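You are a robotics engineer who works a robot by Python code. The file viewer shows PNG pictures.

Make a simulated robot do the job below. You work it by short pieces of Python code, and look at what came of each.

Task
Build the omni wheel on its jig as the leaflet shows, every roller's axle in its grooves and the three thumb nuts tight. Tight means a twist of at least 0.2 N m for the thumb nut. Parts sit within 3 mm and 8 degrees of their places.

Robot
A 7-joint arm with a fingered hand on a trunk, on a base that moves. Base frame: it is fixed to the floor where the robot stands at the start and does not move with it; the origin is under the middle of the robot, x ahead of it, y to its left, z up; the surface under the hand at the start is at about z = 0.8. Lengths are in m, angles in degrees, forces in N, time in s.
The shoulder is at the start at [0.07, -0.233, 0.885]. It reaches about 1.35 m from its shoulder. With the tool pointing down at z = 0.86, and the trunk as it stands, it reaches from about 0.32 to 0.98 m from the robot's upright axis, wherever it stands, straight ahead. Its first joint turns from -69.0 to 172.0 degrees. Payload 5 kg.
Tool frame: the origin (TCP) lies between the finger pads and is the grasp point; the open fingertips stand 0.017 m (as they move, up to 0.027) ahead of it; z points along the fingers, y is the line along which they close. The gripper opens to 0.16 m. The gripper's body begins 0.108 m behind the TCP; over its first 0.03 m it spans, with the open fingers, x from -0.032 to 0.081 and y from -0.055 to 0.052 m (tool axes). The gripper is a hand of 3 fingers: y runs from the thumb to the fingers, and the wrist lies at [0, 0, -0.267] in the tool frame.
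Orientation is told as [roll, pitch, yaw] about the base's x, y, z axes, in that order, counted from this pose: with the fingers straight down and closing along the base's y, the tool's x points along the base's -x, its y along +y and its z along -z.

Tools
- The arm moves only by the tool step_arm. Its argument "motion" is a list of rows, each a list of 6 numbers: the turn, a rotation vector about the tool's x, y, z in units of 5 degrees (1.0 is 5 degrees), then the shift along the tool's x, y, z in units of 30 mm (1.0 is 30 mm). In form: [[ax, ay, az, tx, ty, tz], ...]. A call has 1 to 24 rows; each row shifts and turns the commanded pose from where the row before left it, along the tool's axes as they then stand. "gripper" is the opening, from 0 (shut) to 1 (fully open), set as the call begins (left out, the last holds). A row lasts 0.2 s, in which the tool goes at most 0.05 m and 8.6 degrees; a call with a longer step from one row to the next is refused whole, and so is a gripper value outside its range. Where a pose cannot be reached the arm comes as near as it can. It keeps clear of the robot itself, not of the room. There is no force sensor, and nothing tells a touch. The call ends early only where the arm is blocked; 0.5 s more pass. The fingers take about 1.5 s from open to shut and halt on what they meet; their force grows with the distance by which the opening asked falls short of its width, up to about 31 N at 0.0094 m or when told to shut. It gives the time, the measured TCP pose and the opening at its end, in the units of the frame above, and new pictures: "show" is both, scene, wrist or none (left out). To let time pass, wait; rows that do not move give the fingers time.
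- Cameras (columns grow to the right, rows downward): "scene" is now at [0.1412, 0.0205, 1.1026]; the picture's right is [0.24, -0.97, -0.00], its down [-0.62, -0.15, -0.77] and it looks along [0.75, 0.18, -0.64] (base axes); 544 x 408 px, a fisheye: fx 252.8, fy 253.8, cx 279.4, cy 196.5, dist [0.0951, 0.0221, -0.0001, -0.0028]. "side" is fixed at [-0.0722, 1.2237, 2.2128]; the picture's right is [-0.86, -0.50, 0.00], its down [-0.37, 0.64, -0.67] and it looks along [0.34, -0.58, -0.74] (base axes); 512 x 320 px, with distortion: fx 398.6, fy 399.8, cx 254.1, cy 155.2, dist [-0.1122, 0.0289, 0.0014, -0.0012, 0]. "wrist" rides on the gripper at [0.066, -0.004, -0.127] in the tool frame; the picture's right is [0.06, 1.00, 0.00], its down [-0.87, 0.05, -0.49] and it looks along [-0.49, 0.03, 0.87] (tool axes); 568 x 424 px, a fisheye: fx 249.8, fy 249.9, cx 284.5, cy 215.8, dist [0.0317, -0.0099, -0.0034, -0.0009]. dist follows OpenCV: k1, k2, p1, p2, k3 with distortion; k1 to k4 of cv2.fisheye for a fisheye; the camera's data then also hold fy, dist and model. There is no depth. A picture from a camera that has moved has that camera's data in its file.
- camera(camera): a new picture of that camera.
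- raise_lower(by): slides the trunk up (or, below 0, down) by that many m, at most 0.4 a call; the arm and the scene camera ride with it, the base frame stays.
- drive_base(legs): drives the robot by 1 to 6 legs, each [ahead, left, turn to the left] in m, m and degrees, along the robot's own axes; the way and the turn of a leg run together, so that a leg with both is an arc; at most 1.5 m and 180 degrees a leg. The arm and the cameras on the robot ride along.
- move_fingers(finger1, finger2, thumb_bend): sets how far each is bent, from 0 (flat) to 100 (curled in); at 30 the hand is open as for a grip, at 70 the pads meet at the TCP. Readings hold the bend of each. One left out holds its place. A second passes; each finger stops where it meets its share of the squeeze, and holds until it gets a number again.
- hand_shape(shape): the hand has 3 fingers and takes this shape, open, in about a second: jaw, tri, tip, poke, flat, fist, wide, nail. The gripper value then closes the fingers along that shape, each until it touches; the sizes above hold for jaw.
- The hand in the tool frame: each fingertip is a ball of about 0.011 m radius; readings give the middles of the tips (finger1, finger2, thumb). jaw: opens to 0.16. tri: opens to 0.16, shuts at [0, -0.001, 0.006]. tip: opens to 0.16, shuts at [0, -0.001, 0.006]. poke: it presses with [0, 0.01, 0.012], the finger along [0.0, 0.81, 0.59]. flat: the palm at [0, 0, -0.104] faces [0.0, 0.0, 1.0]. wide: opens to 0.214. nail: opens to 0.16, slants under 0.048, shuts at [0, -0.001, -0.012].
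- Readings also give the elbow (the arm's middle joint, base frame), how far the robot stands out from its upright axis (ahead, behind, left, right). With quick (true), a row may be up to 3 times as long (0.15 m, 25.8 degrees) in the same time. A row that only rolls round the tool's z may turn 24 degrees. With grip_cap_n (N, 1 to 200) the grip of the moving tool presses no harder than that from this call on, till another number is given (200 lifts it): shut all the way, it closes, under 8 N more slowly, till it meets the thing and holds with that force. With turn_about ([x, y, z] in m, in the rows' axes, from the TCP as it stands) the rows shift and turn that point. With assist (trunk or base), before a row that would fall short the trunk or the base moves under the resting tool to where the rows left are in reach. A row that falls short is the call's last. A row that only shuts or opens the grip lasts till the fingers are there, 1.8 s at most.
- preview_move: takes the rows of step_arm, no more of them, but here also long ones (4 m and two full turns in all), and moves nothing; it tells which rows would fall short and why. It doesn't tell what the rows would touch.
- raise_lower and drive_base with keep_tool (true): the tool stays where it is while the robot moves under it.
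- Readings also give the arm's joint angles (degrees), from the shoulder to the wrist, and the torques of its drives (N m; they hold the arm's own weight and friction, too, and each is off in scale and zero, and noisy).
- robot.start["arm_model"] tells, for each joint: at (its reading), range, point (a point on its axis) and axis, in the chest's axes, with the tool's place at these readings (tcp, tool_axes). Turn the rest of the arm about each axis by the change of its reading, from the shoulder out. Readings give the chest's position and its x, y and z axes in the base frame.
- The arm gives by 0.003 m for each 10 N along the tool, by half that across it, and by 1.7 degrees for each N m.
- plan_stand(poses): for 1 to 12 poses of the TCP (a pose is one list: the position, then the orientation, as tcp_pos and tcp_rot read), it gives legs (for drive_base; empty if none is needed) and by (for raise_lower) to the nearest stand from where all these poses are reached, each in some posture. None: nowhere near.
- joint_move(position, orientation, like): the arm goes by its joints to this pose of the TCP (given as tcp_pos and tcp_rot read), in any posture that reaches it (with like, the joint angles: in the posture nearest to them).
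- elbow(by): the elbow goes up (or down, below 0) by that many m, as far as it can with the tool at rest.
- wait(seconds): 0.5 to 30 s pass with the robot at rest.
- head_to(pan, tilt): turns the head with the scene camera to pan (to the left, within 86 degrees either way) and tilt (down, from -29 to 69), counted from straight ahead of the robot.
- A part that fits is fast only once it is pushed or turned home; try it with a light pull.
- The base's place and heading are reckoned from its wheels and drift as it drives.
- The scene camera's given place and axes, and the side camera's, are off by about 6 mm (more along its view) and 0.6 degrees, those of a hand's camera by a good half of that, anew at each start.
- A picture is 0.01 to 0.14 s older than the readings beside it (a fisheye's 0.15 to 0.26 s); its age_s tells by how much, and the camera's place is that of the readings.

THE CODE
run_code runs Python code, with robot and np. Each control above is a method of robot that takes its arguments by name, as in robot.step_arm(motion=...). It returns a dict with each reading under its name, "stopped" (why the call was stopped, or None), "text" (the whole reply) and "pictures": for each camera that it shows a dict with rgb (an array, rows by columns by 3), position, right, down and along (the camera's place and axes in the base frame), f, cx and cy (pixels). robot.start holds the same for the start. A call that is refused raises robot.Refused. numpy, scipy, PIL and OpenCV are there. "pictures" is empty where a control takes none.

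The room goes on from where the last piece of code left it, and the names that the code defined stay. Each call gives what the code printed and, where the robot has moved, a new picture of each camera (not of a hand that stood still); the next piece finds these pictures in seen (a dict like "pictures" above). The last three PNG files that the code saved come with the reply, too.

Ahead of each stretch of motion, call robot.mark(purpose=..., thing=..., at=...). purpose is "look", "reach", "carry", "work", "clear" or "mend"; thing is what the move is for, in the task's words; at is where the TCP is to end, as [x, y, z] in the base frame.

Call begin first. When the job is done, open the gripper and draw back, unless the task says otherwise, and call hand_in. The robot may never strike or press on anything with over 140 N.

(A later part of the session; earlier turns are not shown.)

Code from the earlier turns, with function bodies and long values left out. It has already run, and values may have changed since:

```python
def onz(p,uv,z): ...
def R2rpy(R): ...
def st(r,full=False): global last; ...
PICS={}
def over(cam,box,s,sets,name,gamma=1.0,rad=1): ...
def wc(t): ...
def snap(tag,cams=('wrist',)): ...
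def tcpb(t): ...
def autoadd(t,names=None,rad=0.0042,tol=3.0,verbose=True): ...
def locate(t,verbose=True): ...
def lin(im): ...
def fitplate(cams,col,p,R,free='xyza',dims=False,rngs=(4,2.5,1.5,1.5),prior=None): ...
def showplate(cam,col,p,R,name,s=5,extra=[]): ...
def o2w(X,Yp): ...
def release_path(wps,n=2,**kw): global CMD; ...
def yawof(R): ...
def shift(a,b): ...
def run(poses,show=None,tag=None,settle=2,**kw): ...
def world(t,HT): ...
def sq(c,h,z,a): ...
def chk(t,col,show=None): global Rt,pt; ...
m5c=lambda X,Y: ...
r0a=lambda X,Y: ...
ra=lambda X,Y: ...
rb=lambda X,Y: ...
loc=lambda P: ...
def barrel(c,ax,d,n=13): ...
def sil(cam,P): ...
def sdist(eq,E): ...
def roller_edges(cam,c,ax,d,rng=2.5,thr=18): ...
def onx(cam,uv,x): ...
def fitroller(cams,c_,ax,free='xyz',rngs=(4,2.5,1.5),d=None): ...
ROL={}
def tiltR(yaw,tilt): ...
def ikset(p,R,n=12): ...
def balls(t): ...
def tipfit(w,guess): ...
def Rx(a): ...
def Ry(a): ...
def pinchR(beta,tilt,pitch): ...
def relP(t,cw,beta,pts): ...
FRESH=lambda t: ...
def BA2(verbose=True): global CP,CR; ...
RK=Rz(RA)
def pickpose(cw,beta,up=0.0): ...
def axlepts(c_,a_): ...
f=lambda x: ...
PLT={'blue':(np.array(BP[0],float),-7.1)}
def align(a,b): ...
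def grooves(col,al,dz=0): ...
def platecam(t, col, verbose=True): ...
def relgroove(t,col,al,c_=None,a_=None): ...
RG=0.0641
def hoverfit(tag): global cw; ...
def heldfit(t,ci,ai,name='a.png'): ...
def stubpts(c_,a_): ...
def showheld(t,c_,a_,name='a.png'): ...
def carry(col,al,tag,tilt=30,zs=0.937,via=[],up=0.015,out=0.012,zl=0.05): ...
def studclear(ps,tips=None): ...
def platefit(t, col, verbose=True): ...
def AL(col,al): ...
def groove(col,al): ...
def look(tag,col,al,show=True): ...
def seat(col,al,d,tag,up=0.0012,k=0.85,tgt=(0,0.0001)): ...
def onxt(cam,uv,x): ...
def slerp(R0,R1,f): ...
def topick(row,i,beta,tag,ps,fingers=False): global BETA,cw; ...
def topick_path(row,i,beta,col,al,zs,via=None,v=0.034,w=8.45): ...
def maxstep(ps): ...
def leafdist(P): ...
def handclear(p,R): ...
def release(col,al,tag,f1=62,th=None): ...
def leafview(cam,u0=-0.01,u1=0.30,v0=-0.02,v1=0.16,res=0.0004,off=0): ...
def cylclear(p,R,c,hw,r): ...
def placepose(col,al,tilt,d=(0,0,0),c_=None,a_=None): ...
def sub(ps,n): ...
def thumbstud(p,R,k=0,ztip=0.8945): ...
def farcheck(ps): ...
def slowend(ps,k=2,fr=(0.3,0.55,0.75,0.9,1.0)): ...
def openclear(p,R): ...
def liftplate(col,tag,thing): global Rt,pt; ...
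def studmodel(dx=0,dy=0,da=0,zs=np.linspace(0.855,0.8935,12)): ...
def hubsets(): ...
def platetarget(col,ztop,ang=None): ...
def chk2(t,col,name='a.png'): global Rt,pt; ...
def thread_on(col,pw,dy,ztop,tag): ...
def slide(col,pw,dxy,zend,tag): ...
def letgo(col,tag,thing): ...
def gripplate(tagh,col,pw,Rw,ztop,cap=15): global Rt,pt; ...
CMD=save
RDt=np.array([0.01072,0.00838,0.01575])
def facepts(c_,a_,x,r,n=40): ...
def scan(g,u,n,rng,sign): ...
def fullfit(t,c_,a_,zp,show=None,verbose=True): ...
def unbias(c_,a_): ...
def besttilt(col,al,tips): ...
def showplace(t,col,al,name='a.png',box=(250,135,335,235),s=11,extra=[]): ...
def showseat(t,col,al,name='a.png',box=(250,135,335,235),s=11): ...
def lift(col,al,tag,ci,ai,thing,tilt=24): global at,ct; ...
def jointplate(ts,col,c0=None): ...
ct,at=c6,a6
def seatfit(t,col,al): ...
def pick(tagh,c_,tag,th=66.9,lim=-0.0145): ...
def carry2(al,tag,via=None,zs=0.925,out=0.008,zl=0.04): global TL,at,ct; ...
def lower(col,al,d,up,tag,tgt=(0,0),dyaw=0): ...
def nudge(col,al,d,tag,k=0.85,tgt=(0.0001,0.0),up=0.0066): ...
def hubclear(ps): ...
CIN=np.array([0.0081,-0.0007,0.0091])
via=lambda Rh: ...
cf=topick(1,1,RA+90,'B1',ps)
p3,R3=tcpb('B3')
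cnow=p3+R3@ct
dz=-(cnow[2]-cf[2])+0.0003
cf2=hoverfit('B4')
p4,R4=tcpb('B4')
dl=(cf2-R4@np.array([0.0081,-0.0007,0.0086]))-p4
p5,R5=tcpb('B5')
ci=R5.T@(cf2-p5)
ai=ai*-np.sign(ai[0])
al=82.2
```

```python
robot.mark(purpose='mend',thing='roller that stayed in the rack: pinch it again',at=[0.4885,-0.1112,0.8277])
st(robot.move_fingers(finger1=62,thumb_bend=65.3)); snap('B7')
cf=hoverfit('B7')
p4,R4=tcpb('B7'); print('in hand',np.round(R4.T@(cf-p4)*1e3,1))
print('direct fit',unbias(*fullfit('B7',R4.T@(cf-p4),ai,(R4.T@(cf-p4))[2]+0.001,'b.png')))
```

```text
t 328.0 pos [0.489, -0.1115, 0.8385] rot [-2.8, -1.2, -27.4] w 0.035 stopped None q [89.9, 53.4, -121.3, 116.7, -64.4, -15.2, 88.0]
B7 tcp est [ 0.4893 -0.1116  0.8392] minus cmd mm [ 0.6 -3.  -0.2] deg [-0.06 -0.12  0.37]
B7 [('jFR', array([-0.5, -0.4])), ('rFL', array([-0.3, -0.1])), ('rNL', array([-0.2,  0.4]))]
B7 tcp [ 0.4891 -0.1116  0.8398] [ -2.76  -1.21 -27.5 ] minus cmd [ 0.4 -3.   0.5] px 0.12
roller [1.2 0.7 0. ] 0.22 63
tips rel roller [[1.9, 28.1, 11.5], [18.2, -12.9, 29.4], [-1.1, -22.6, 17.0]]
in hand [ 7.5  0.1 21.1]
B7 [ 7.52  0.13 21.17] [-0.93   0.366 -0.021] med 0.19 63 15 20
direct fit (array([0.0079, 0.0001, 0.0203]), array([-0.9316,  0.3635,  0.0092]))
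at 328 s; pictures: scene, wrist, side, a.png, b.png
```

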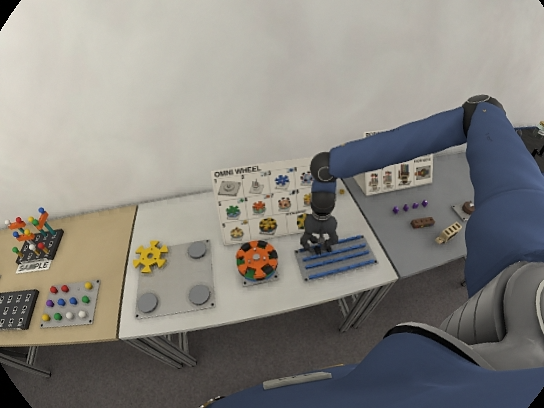

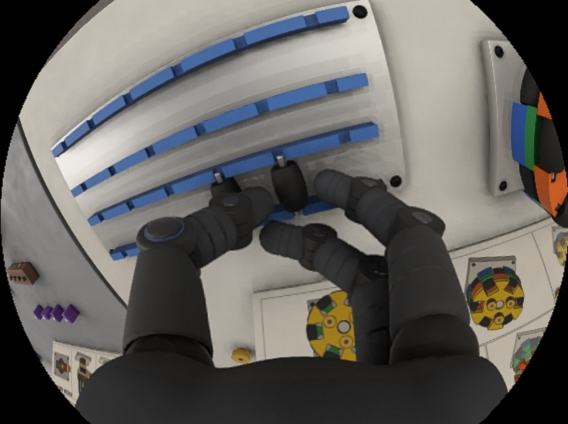

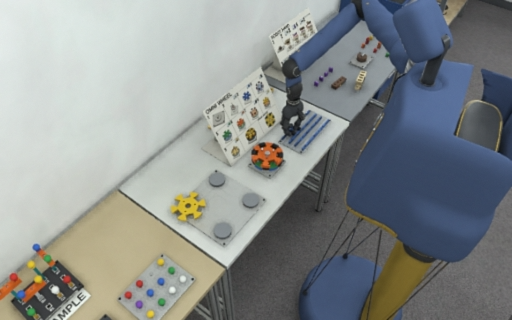

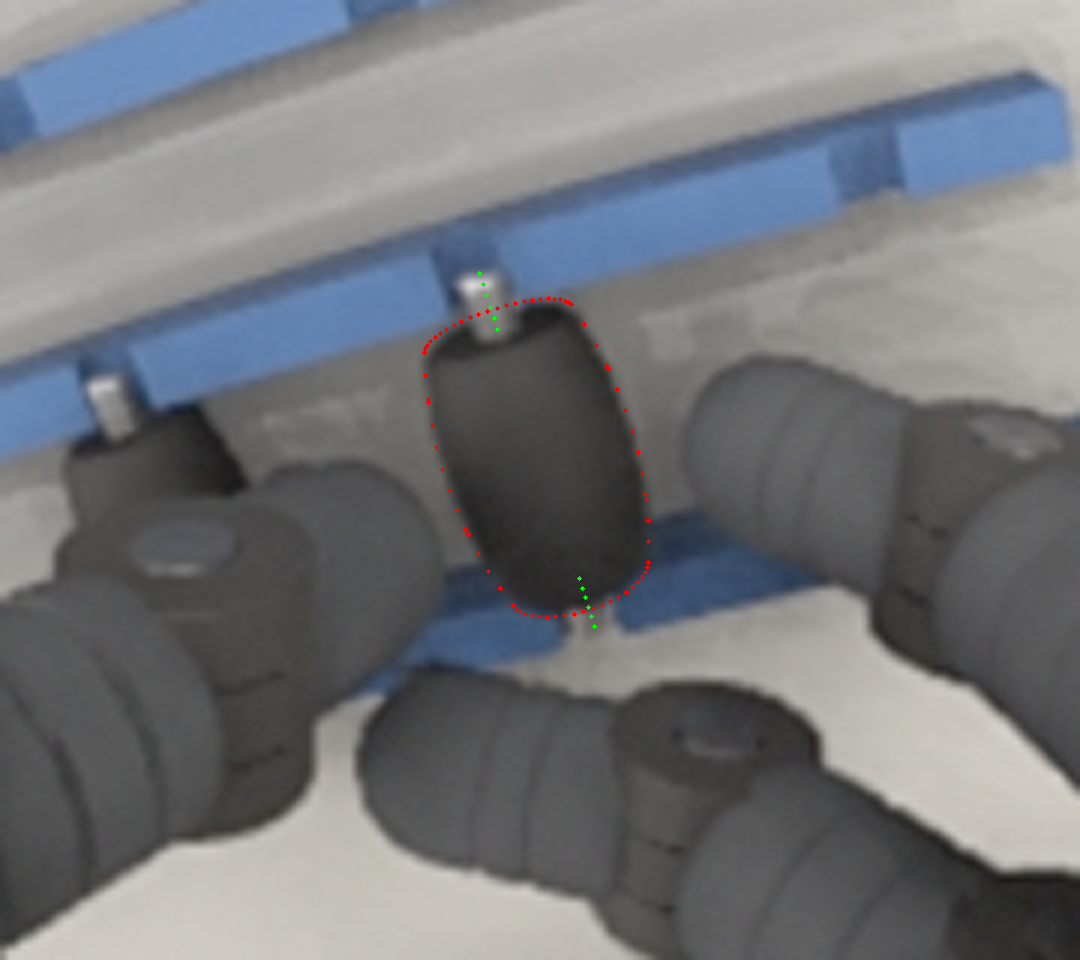

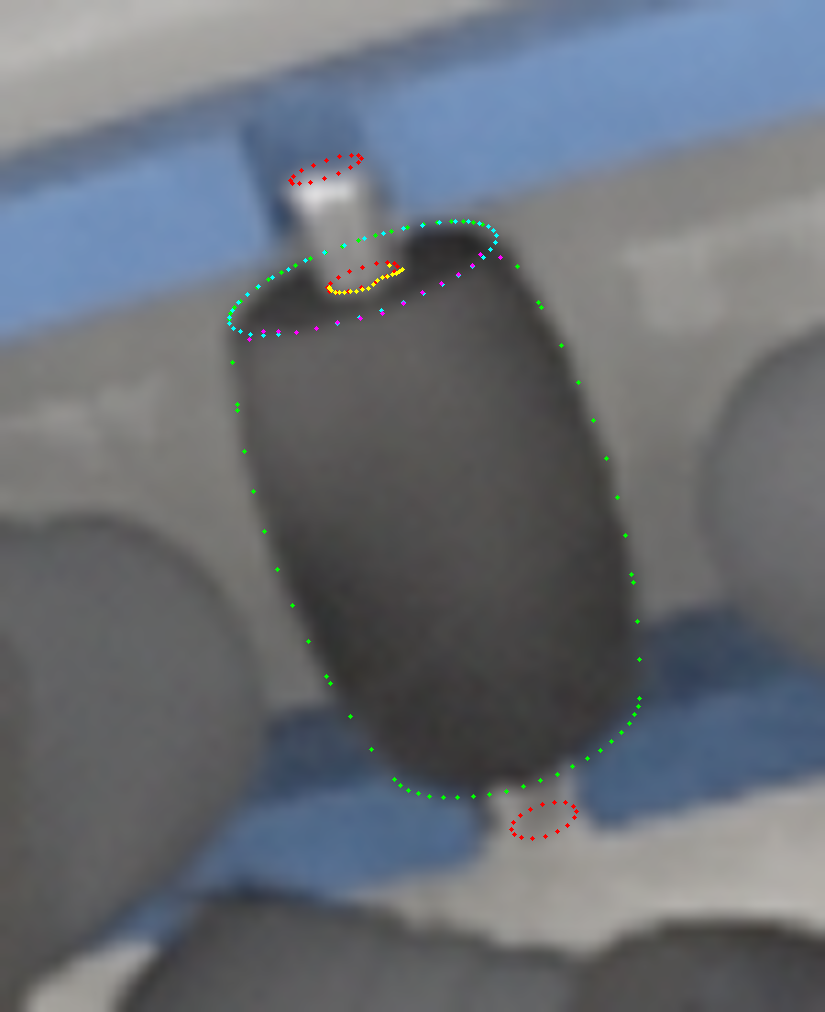

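```python
for t in ['u2','u3','u4','v1','v2','v3','w1','w2','w3','w4','x1','x2','x3','x3b','y1','y2','y3','z1','z2','z3','A1','A2','A3','B1','B2','B3','B5','B6']:
    if t not in PICS: continue
    r=PICS[t]['r']
    if r['tcp_pos'][1]>0: continue
    try: p_,R_=tcpb(t)
    except Exception: p_,R_=np.array(r['tcp_pos']),None
    s=''
    if r['grip_width']<0.03 and abs(r['tcp_rot'][2]+27)<10:
        try:
            c2,a2=unbias(*fullfit(t,np.array([0.008,-0.0005,0.010]),ai,0.0102,verbose=False)); s=str(np.round(c2*1e3,1))+str(np.round(a2,3))
        except Exception as e: s='x'
    print(t,np.round(p_,4),r['tcp_rot'],r['grip_width'],r['bend'],s)
```

```text
u2 [ 0.3777 -0.2683  0.8286] [-2.7, -1.1, 152.5] 0.0255 [65.0, 79.0, 66.0] 
u3 [ 0.3768 -0.2685  0.8409] [-2.7, -1.0, 152.6] 0.025 [65.0, 79.0, 68.0] 
v1 [ 0.3822 -0.2275  0.8384] [-2.9, -0.9, 152.5] 0.036 [62.0, 79.0, 65.0] 
v2 [ 0.3822 -0.2258  0.8287] [-2.9, -0.9, 152.5] 0.0256 [66.0, 79.0, 66.0] 
v3 [ 0.3823 -0.2254  0.8406] [-2.9, -0.9, 152.5] 0.0254 [65.0, 79.0, 67.0] 
w1 [ 0.3864 -0.1838  0.8387] [-2.8, -0.7, 152.7] 0.036 [62.0, 79.0, 65.0] 
w2 [ 0.3886 -0.1828  0.828 ] [-2.8, -0.7, 152.7] 0.0251 [65.0, 78.0, 67.0] 
w3 [ 0.3883 -0.1835  0.8399] [-2.8, -0.7, 152.7] 0.0252 [65.0, 78.0, 67.0] 
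x1 [ 0.4538 -0.2784  0.8412] [-3.0, -0.9, 152.6] 0.0362 [62.0, 74.0, 65.0] 
x2 [ 0.4532 -0.2776  0.829 ] [-3.0, -0.9, 152.6] 0.0246 [65.0, 79.0, 68.0] 
x3 [ 0.4529 -0.2781  0.8414] [-3.0, -0.9, 152.6] 0.0242 [66.0, 79.0, 68.0] 
x3b [ 0.4531 -0.278   0.8414] [-3.0, -0.9, 152.6] 0.0242 [66.0, 79.0, 68.0] 
y1 [ 0.456  -0.2369  0.8392] [-2.7, -1.2, 152.2] 0.0359 [62.0, 79.0, 66.0] 
y2 [ 0.4594 -0.2344  0.828 ] [-2.7, -1.2, 152.2] 0.0259 [66.0, 79.0, 66.0] 
y3 [ 0.4595 -0.2337  0.8407] [-2.8, -1.2, 152.3] 0.0254 [66.0, 79.0, 65.0] 
z1 [ 0.4623 -0.1949  0.8394] [-3.0, -1.1, 152.3] 0.036 [62.0, 79.0, 64.0] 
z2 [ 0.4644 -0.1913  0.8278] [-2.9, -1.0, 152.3] 0.0265 [65.0, 79.0, 67.0] 
z3 [ 0.4637 -0.1905  0.8404] [-2.9, -1.0, 152.3] 0.0256 [65.0, 78.0, 67.0] 
A1 [ 0.4939 -0.0699  0.8389] [-3.1, -1.0, -27.6] 0.0354 [62.0, 79.0, 65.0] 
A2 [ 0.4936 -0.0698  0.8289] [-2.9, -1.2, -27.6] 0.0258 [65.0, 79.0, 66.0] [ 8.8  0.7 10.4][-0.934  0.357 -0.003]
A3 [ 0.4943 -0.0678  0.8403] [-2.9, -1.2, -27.6] 0.0253 [65.0, 79.0, 67.0] [ 9.1  0.5 10.3][-0.931  0.366  0.017]
B1 [ 0.4898 -0.1127  0.8389] [-2.8, -1.2, -27.4] 0.0352 [62.0, 79.0, 65.0] 
B2 [ 0.4877 -0.112   0.829 ] [-2.7, -1.1, -27.4] 0.0265 [64.0, 79.0, 67.0] [ 7.4  0.9 10.1][-0.933  0.361 -0.007]
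B3 [ 0.4872 -0.1121  0.8397] [-2.8, -1.2, -27.4] 0.0244 [65.0, 79.0, 67.0] [ 7.5 -0.6 13.3][-0.935  0.333  0.119]
B5 [ 0.4891 -0.1119  0.8281] [-2.8, -1.2, -27.4] 0.0264 [65.0, 79.0, 67.0] [8.1 0.5 8.9][-0.934  0.357  0.007]
B6 [ 0.4894 -0.1116  0.8394] [-2.8, -1.2, -27.4] 0.0243 [66.0, 79.0, 67.0] [10.4 -0.3 10.5][-0.94   0.336 -0.064]
at 328 s; pictures: none, as the robot has not moved
```

```python
p4,R4=tcpb('B7'); dl=(cf-R4@np.array([0.0082,-0.0011,0.0089]))-p4; print(np.round(dl*1e3,1))
run([(CMD[0]+dl*f,CMD[1]) for f in ([0.7,0.7,0.1],[1,1,0.35],[1,1,0.7],[1,1,0.92],[1,1,1])])
st(robot.move_fingers(finger1=70,thumb_bend=67.4)); print(last['fingertips'],last['bend'])
snap('B8'); autoadd('B8',verbose=False); locate('B8')
p5,R5=tcpb('B8'); ci=R5.T@(cf-p5); ai=R5.T@RK[:,0]; ai=ai*-np.sign(ai[0]); print('in hand',np.round(ci*1e3,1),np.round(ai,3))
print(unbias(*fullfit('B8',ci,ai,ci[2]+0.001,'b.png')))
```

```text
[  1.1   0.1 -12.2]
t 329.5 pos [0.4897, -0.1108, 0.8273] rot [-2.8, -1.2, -27.4] w 0.0361 stopped None q [88.8, 53.0, -121.3, 115.7, -63.6, -15.7, 87.4]
   err mm [-0.2 -2.4  0.1] deg [-0.06 -0.1   0.42]
t 330.8 pos [0.4893, -0.1109, 0.828] rot [-2.6, -1.2, -27.6] w 0.0271 stopped None q [88.8, 53.1, -121.2, 115.7, -63.5, -15.5, 87.2]
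[[0.0144, 0.0198, 0.009], [-0.0147, -0.0068, -0.0076], [-0.0003, -0.0201, 0.0057]] [65.0, 79.0, 67.0]
B8 tcp est [ 0.49   -0.1113  0.8288] minus cmd mm [ 0.2 -2.9  1.6] deg [ 0.12 -0.13  0.21]
B8 tcp [ 0.4902 -0.1109  0.8285] [ -2.64  -1.15 -27.64] minus cmd [ 0.4 -2.5  1.3] px 0.04
in hand [ 8.  -1.6  9.7] [-0.933  0.359  0.002]
B8 [ 7.97 -0.86 10.55] [-0.932  0.363 -0.026] med 0.21 70 15 20
(array([ 0.0084, -0.0009,  0.0097]), array([-0.9331,  0.3596,  0.0036]))
at 331 s; pictures: scene, wrist, side, b.png
```

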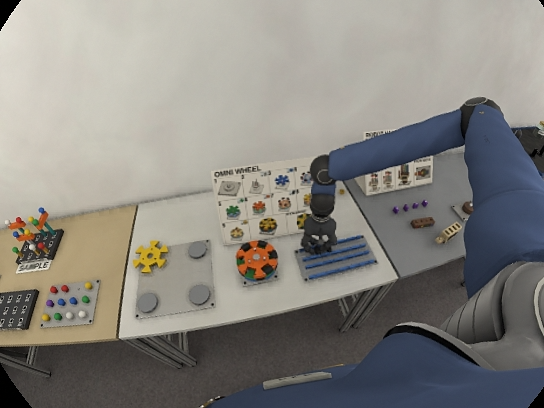

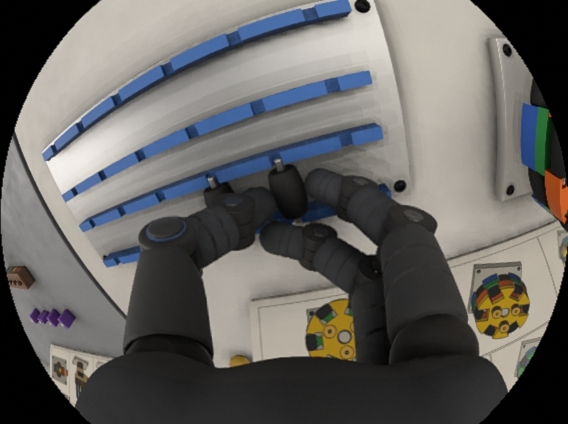

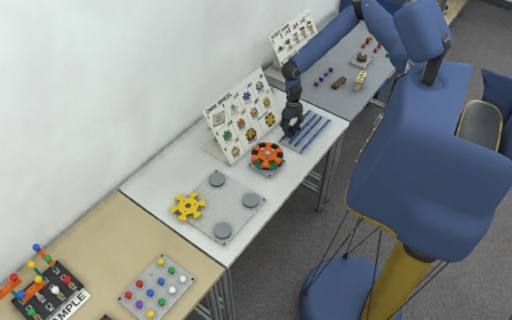

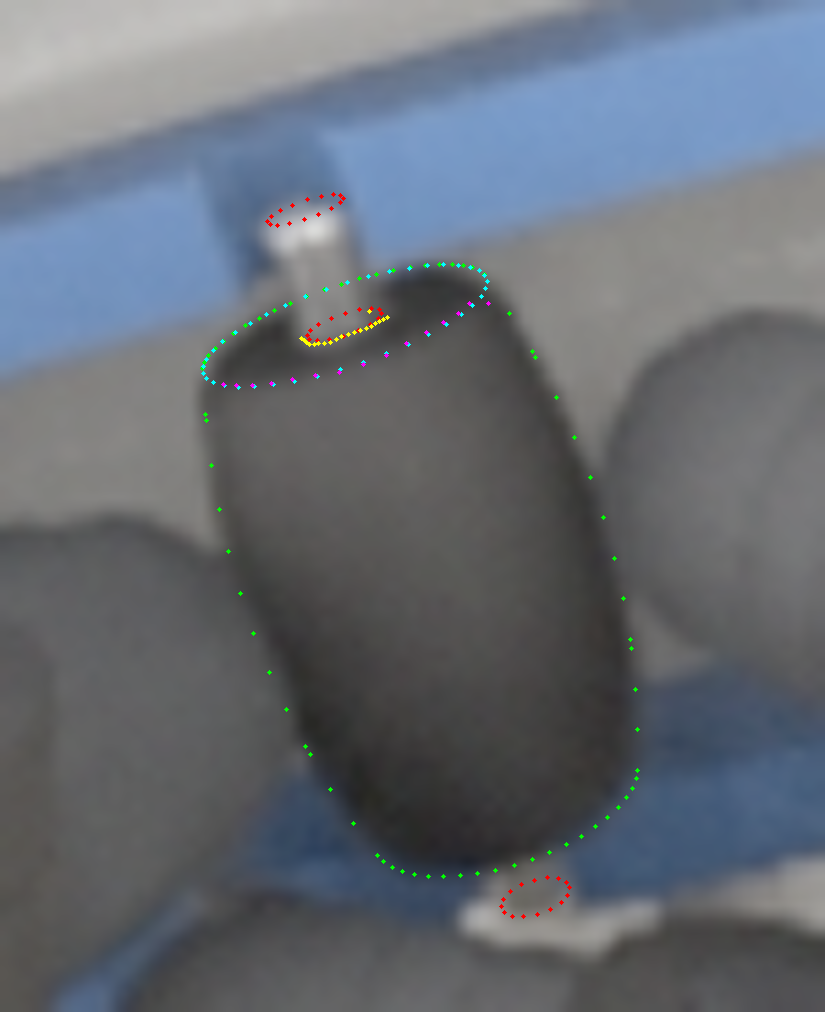

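```python
run([(CMD[0]+np.array([0,0,0.0017]),CMD[1])])
st(robot.move_fingers(finger1=70,thumb_bend=67.4)); print(last['fingertips'],last['bend'])
snap('B9'); autoadd('B9',verbose=False); locate('B9')
p5,R5=tcpb('B9'); ci=R5.T@(cf-p5); ai=R5.T@RK[:,0]; ai=ai*-np.sign(ai[0]); print('in hand',np.round(ci*1e3,1),np.round(ai,3))
print(unbias(*fullfit('B9',ci,ai,ci[2]+0.001,'b.png')))
```

```text
t 331.9 pos [0.4877, -0.1115, 0.8301] rot [-2.9, -1.1, -27.4] w 0.0256 stopped None q [88.9, 53.1, -121.2, 115.8, -63.7, -15.6, 87.4]
   err mm [-2.2 -3.1  1.2] deg [-0.1   0.03  0.42]
t 332.7 pos [0.488, -0.111, 0.8299] rot [-2.9, -1.2, -27.4] w 0.0248 stopped None q [88.9, 53.1, -121.2, 115.8, -63.8, -15.7, 87.4]
[[0.0152, 0.0177, 0.0093], [-0.0147, -0.0068, -0.0076], [0.0, -0.0197, 0.0057]] [65.0, 79.0, 67.0]
B9 tcp est [ 0.4887 -0.1113  0.8292] minus cmd mm [-1.2 -2.9  0.3] deg [-0.11 -0.1   0.38]
B9 tcp [ 0.4902 -0.1113  0.8291] [ -2.85  -1.23 -27.6 ] minus cmd [ 0.4 -2.9  0.2] px 0.06
in hand [ 8.1 -1.2 10.3] [-0.934  0.358  0.002]
B9 [ 8.36 -0.49 10.45] [-0.932  0.361 -0.025] med 0.22 56 15 20
(array([ 0.0087, -0.0005,  0.0096]), array([-0.9337,  0.3581,  0.0052]))
at 333 s; pictures: scene, wrist, side, b.png
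```

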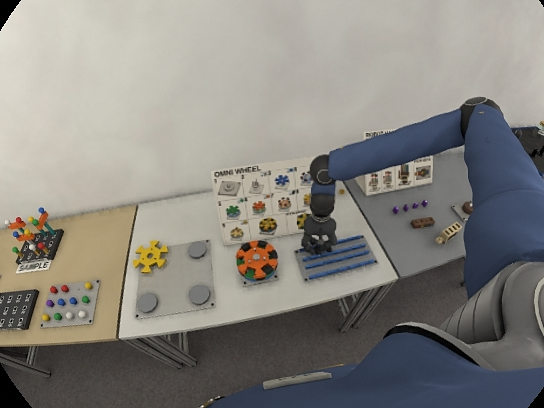

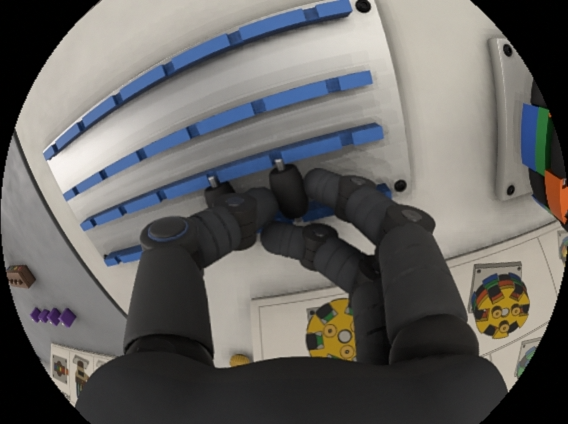

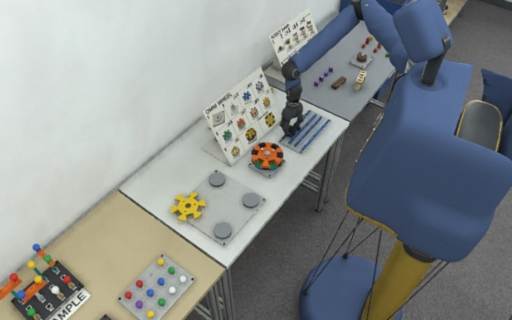

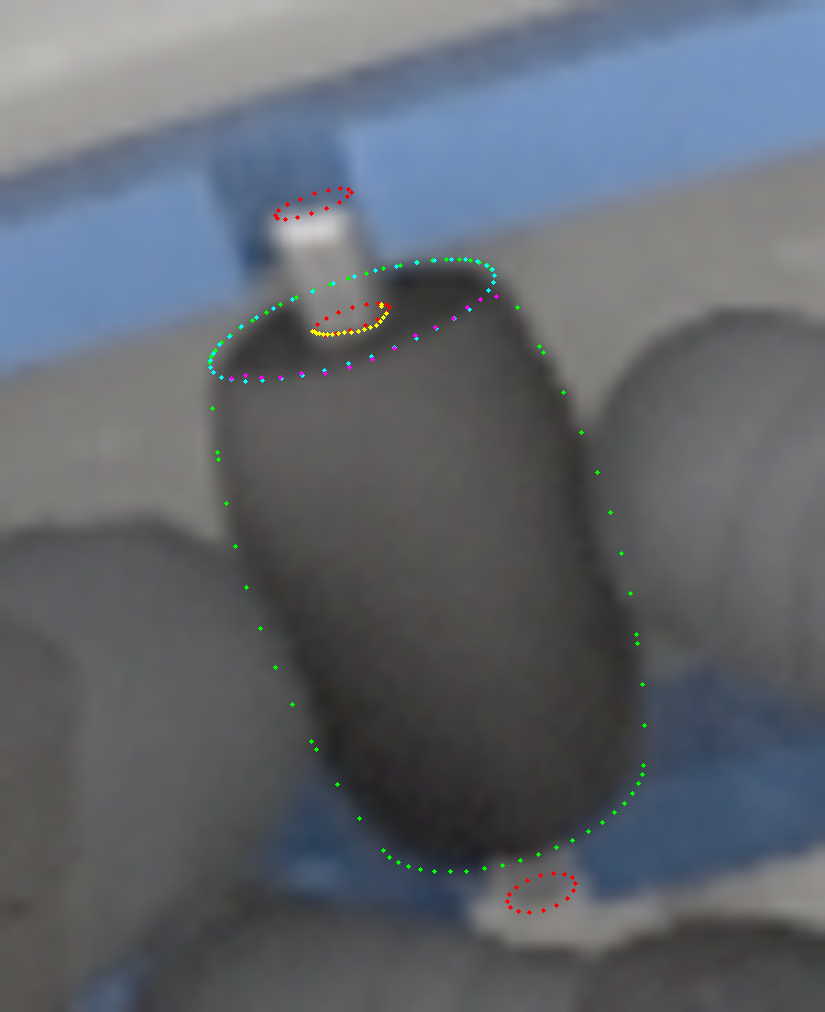

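```python
al=82.2; lift('orange',al,'B10',np.array([0.0087,-0.0005,0.0096]),ai,'roller to the left notch of the orange plate')
print(placepose('orange',al,26)[0],R2rpy(placepose('orange',al,26)[1]))
```

```text
t 334.2 pos [0.4892, -0.1096, 0.841] rot [-2.9, -1.2, -27.4] w 0.0244 stopped None q [89.7, 53.3, -121.2, 116.4, -64.3, -15.3, 87.9]
   err mm [-0.7 -1.2  0.1] deg [-0.14 -0.05  0.42]
B10 tcp est [ 0.4891 -0.1104  0.8408] minus cmd mm [-0.8 -1.9 -0. ] deg [-0.14 -0.12  0.42]
[[0.0152, 0.0177, 0.0093], [-0.0147, -0.0068, -0.0076], [0.0004, -0.0173, 0.0054]] [65.0, 79.0, 66.0]
B10 [ 7.96 -0.04 11.24] [-0.932  0.361  0.002] med 0.2 57 15 20
held [ 8.35 -0.08 10.34] [-0.933  0.358  0.032]
[0.5157 0.1888 0.8822] [-23.9484 -10.5844 -26.1601]
at 334 s; pictures: scene, wrist, side, b.png
```

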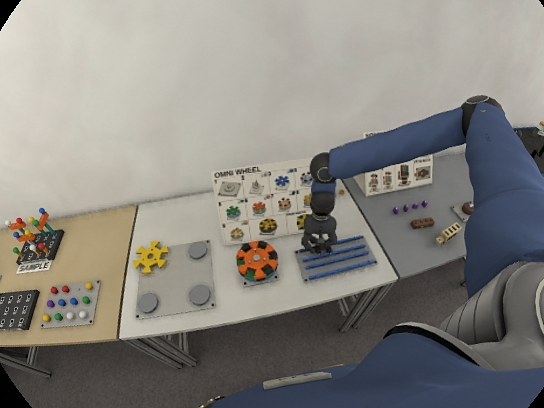

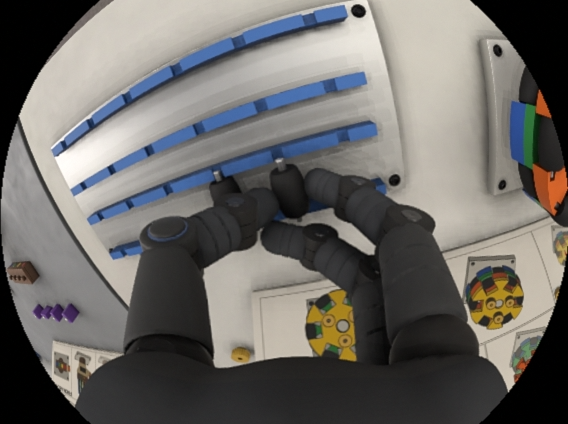

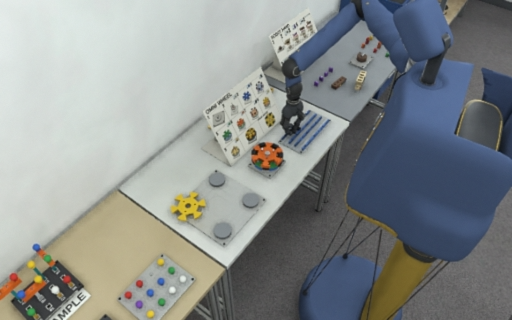

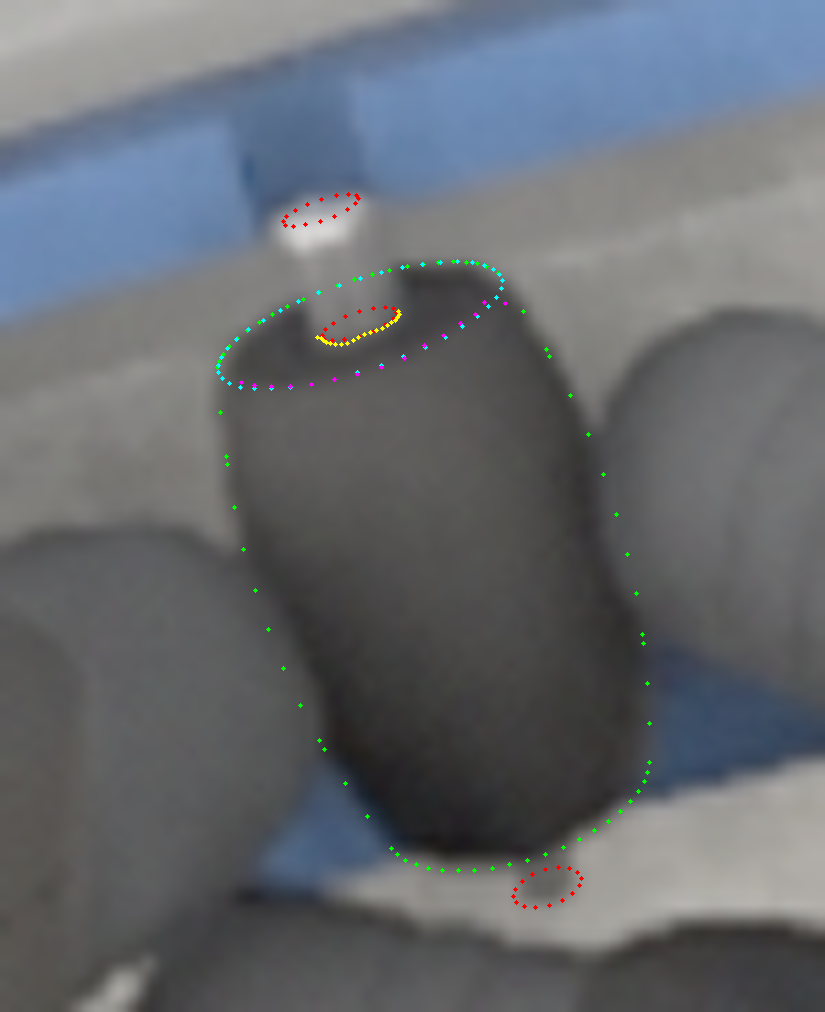

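```python
d,a=carry2(al,'B11',via=lambda Rh:[(np.array([0.497,0.04,0.938]),slerp(CMD[1],Rh,0.5))],zs=0.94,out=0.003)
```

```text
tilt 23 room mm 0.8
16 [176 176 165 142 116  91  67  45  27  17  15  17  17  26  20  14] [ 1.8 27.1] 92
t 338.0 pos [0.5163, 0.1885, 0.9004] rot [-21.0, -9.9, -26.4] w 0.0243 stopped None q [101.4, 2.2, -131.1, 106.5, -70.8, 5.0, 127.2]
   err mm [-2.  -1.3 -0.7] deg [-0.07 -0.27  0.28]
B11 tcp est [0.5168 0.1881 0.9013] minus cmd mm [-1.4 -1.8  0.2] deg [-0.07 -0.28  0.28]
B11 [ 7.87 -0.04 11.37] [-0.931  0.365 -0.   ] med 0.17 51 12 20
shift in hand mm [-0.1   0.    0.13] [ 0.001  0.003 -0.002]
B11 tcp-cmd [-1.1 -2.9 -1.3] plate d [-0.08 -0.09] ang -37.86 n 92 med px 0.16
B11 roller - groove (out, along, up) mm [-2.11 -1.5  17.43] yaw 0.44 pitch -0.24
[[0.0152, 0.0177, 0.0093], [-0.0155, -0.0057, -0.0079], [0.0004, -0.0173, 0.0054]]
at 338 s; pictures: scene, wrist, side, a.png
```

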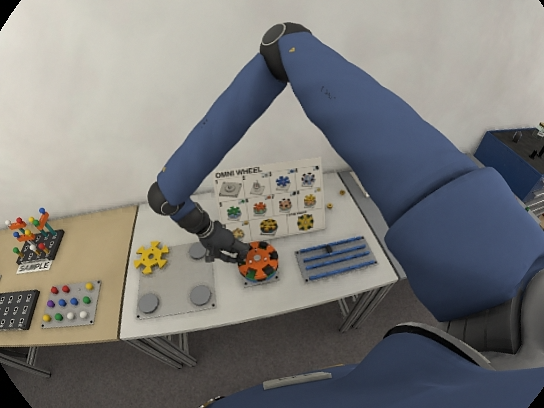

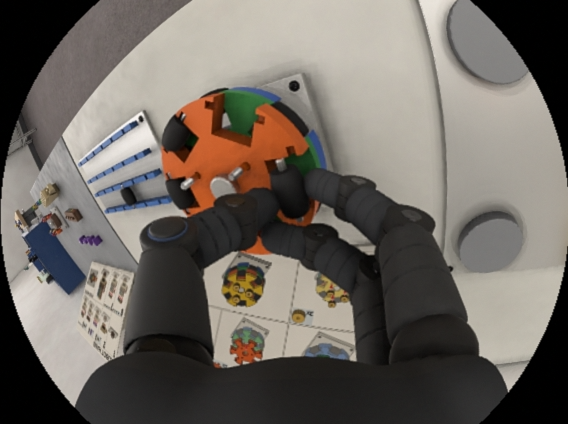

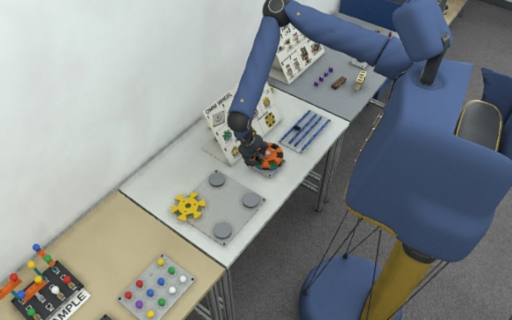

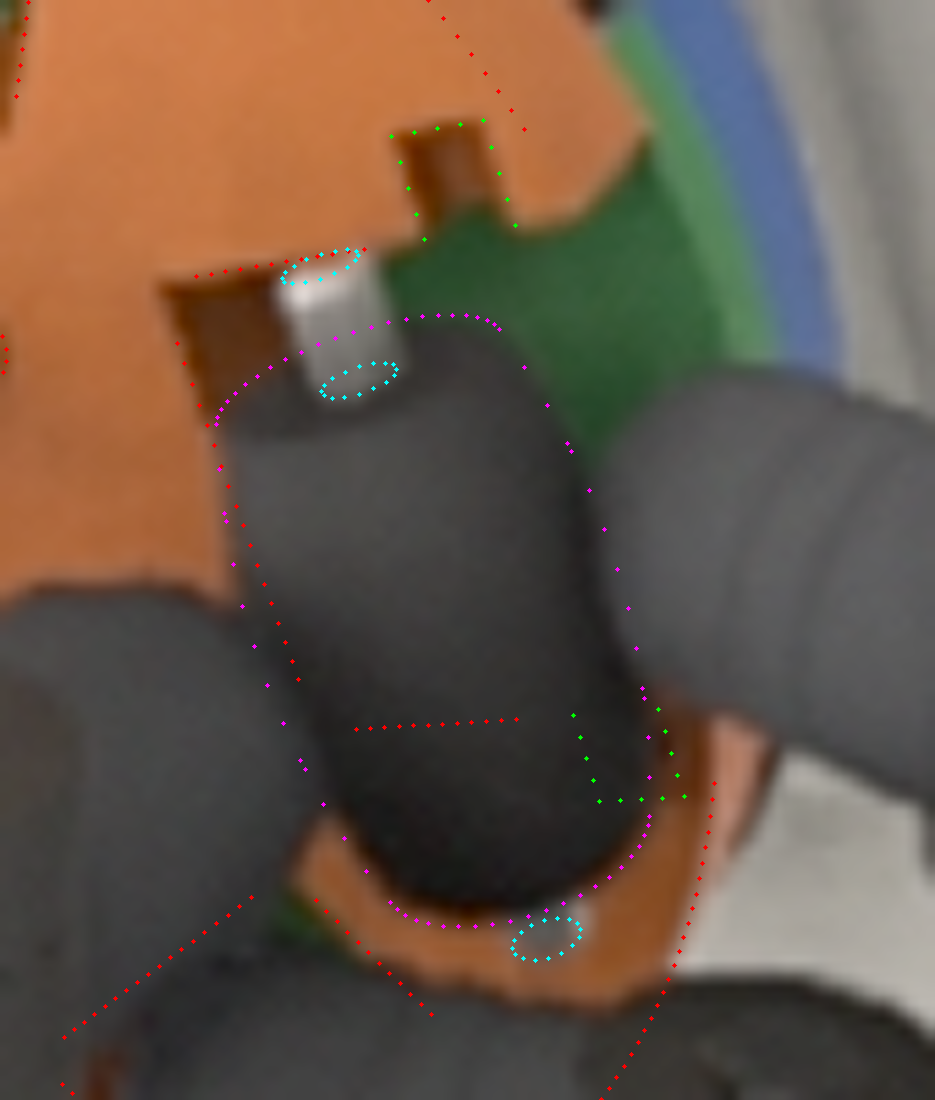

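```python
d2=d.copy(); d2[:2]=(d[:2]-[0.0001,0.0002])*0.88; d,a=lower('orange',al,d2,0.0075,'B12',dyaw=-0.3)
```

```text
t 339.8 pos [0.515, 0.1897, 0.8905] rot [-20.9, -9.7, -26.3] w 0.023 stopped None q [100.4, 1.9, -131.3, 105.9, -70.6, 4.4, 127.3]
   err mm [-2.  -2.2 -0.6] deg [ 0.11 -0.13  0.69]
B12 tcp est [0.5152 0.19   0.8906] minus cmd mm [-1.8 -1.9 -0.5] deg [ 0.1  -0.15  0.64]
B12 tcp-cmd [-1.9 -1.9 -0.4] plate d [ 0.15 -1.04] ang -37.45 n 85 med px 0.18
B12 roller - groove (out, along, up) mm [1.57 0.88 8.35] yaw 0.06 pitch -0.11
[[0.015, 0.0124, 0.0066], [-0.0148, -0.007, -0.0081], [0.0006, -0.0234, 0.0062]]
B12 [10.79 -0.07  5.16] [-0.928  0.32  -0.193] med 0.44 31 16 20
shift in hand mm [ 2.87 -0.03 -6.14] [-0.001 -0.041 -0.195]
at 340 s; pictures: scene, wrist, side, a.png
```

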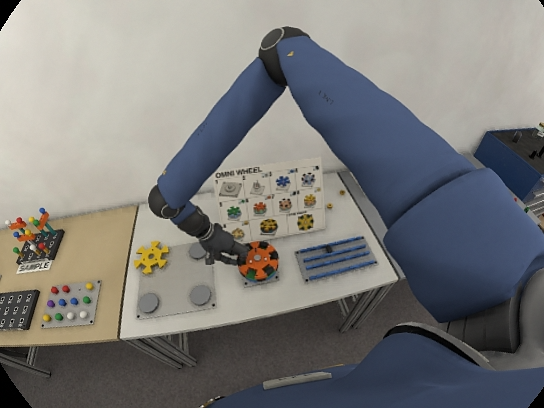

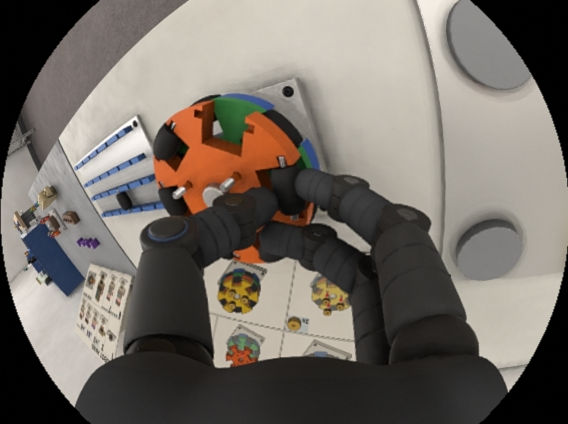

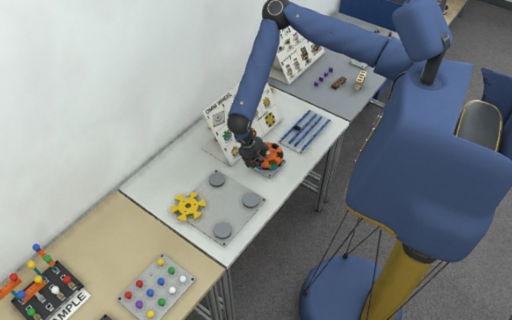

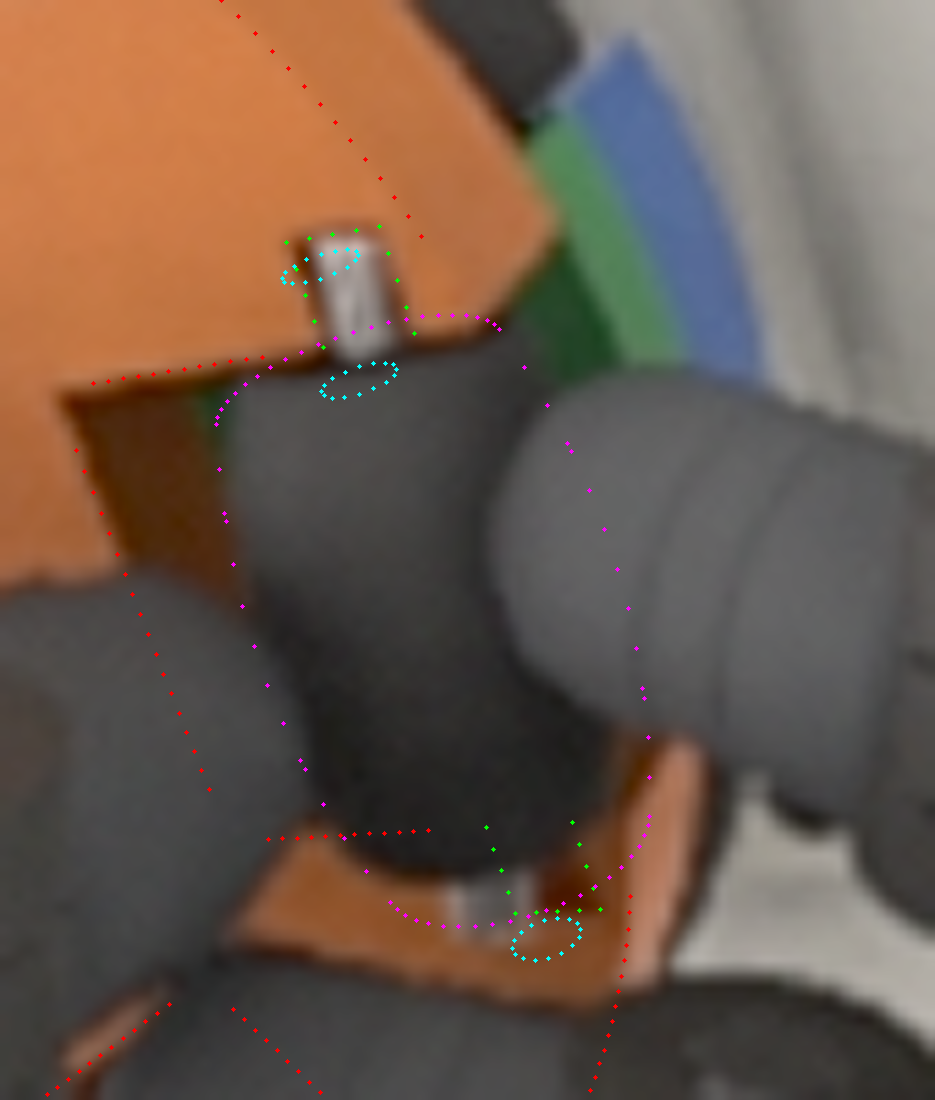

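```python
g,B=groove('orange',al)
cam=wc('B12')
over(cam,(240,130,340,240),10,[np.zeros((1,2))],'b.png',0.55,rad=1)
for free in ['xy']:
    for z in (0.0006,0.0025):
        c_,a_,med,n=fitroller([cam],g+[0,0,z],B[:,1],free=free,d=RDt); print(z,np.round((c_-g)@B*1e3,2),round(med,2),n)
showseat('B12','orange',al)
```

```text
0.0006 [-4.47 -2.24  0.6 ] 0.49 34
0.0025 [-1.2  -2.62  2.5 ] 0.89 33
at 340 s; pictures: b.png, a.png
```

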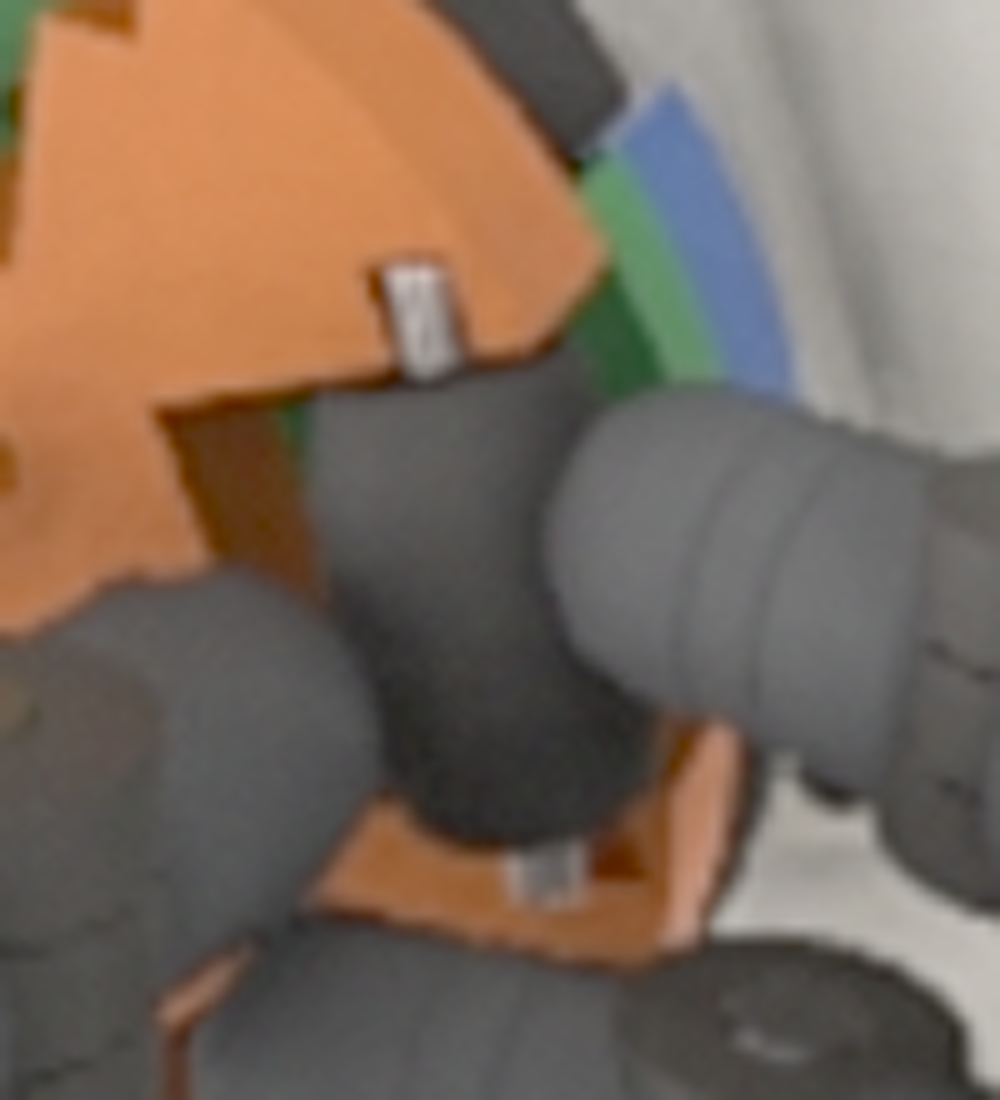

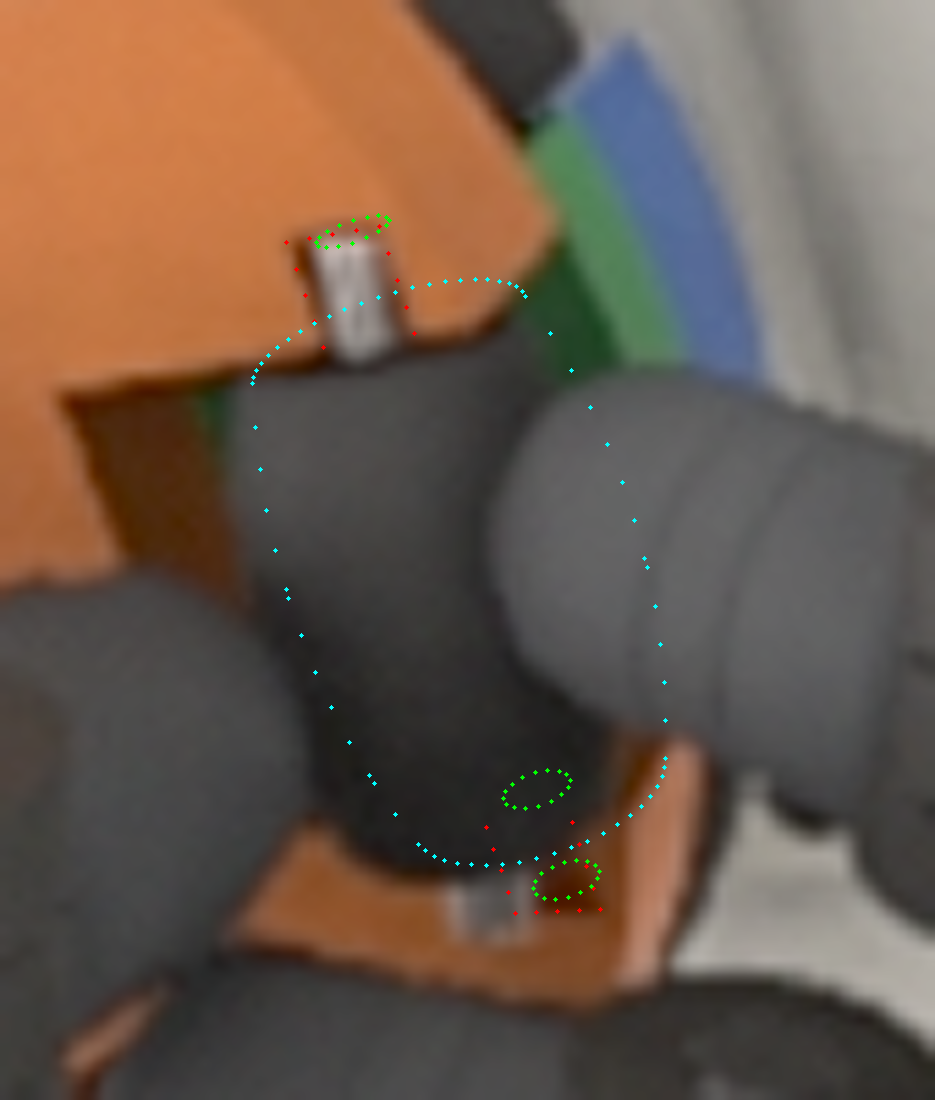

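```python
print(RDt, RG, PLT['orange'])
ztop=PLT['orange'][0][2]
pf=onz(cam,np.array([250+492/11-0.5,135+922/11-0.5]),ztop+0.002); print('far stub end',np.round((pf-g)@B*1e3,1))
pn=onz(cam,np.array([250+345/11-0.5,135+243/11-0.5]),g[2]+0.0006); print('near stub end',np.round((pn-g)@B*1e3,1))
p_,R_=tcpb('B12')
for t_ in last['fingertips']: print(np.round((p_+R_@np.array(t_)-g)@B*1e3,1))
print('tcp',np.round((p_-g)@B*1e3,1)); print(np.round(B.T@R_,3)); print(last['bend'])
ax=(pf-pn).ravel(); ax/=np.linalg.norm(ax); c0=((pf+pn)/2).ravel()
c_,a_,med,n=fitroller([cam],c0,ax,free='xy',d=RDt); print(np.round((c_-g)@B*1e3,2),np.round(a_@B,3),round(med,2),n)
over(cam,(250,135,335,235),11,[grooves('orange',al),stubpts(c0,ax),sil(cam,barrel(c0,ax,RDt))[0]],'a.png',0.65,rad=2)
```

```text
[0.0107 0.0084 0.0158] 0.0641 (array([0.4999, 0.1243, 0.8744]), np.float64(-37.45160014256896))
far stub end [[ -3.7 -22.7   5. ]]
near stub end [[-0.7 22.1  0.6]]
[16.   2.8  6.3]
[ -4.6 -17.6  31.7]
[-19.4   2.2  21.7]
tcp [ 3.  -6.6 19.3]
[[ 0.319  0.864 -0.388]
 [ 0.933 -0.359 -0.033]
 [-0.168 -0.351 -0.921]]
[69.0, 79.0, 66.0]
[-1.85  0.07  2.8 ] [-0.066 -0.993  0.098] 0.36 33
at 340 s; pictures: a.png
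```

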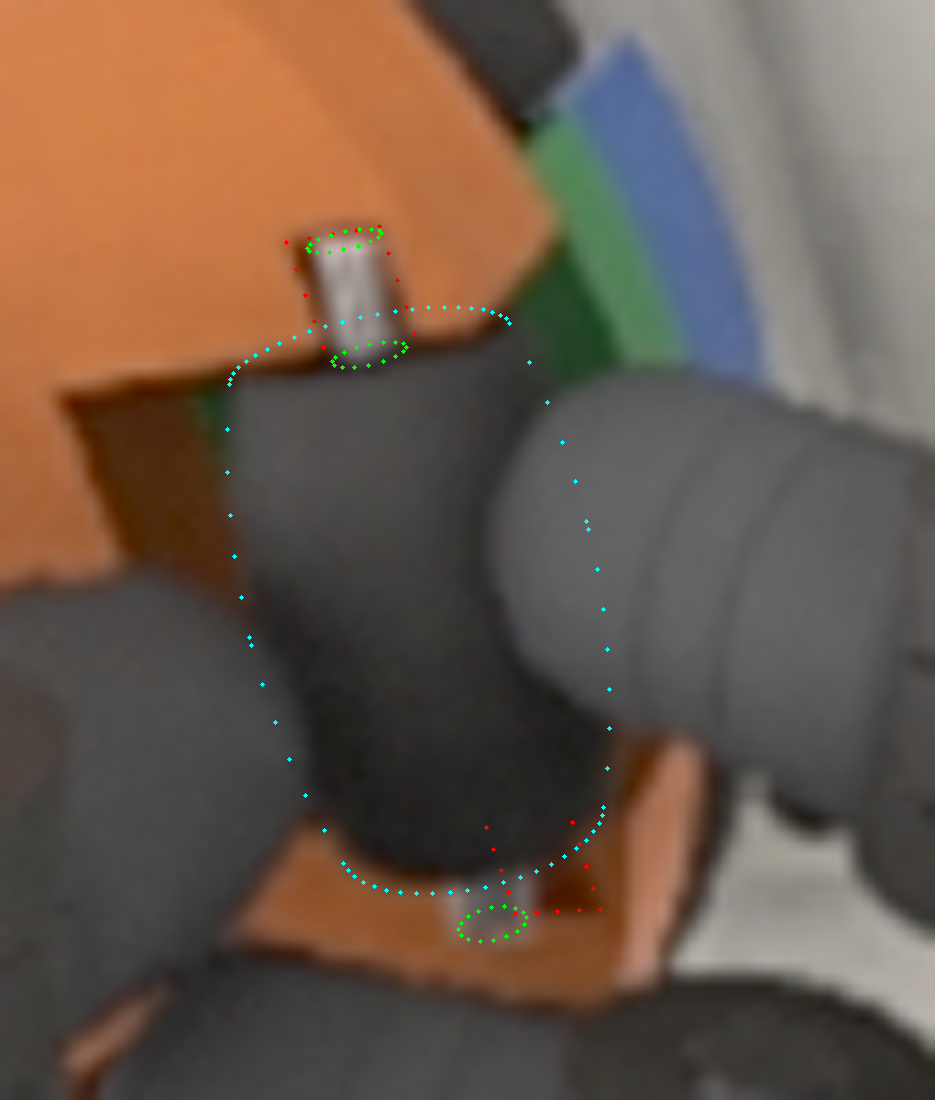

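```python
robot.mark(purpose='mend',thing='roller with one axle end on the lip: nudge it into its groove',at=[float(v) for v in p_+B@np.array([0.003,0,-0.001])])
st(robot.move_fingers(finger1=62)); snap('B13'); autoadd('B13',verbose=False); locate('B13',verbose=False); platefit('B13','orange')
print(last['fingertips'],last['bend'])
showseat('B13','orange',al)
```

```text
t 341.1 pos [0.5152, 0.1895, 0.8902] rot [-20.9, -9.7, -26.3] w 0.0277 stopped None q [100.4, 1.9, -131.3, 105.9, -70.6, 4.4, 127.3]
B13 tcp est [0.5154 0.1898 0.8903] minus cmd mm [-1.7 -2.1 -0.8] deg [ 0.08 -0.15  0.64]
B13 tcp-cmd [-1.5 -2.6 -1. ] plate d [ 0.14 -1.03] ang -37.28 n 86 med px 0.15
[[0.0147, 0.0202, 0.006], [-0.0148, -0.007, -0.0081], [0.0002, -0.0201, 0.006]] [65.0, 79.0, 67.0]
at 341 s; pictures: scene, wrist, side, a.png
```

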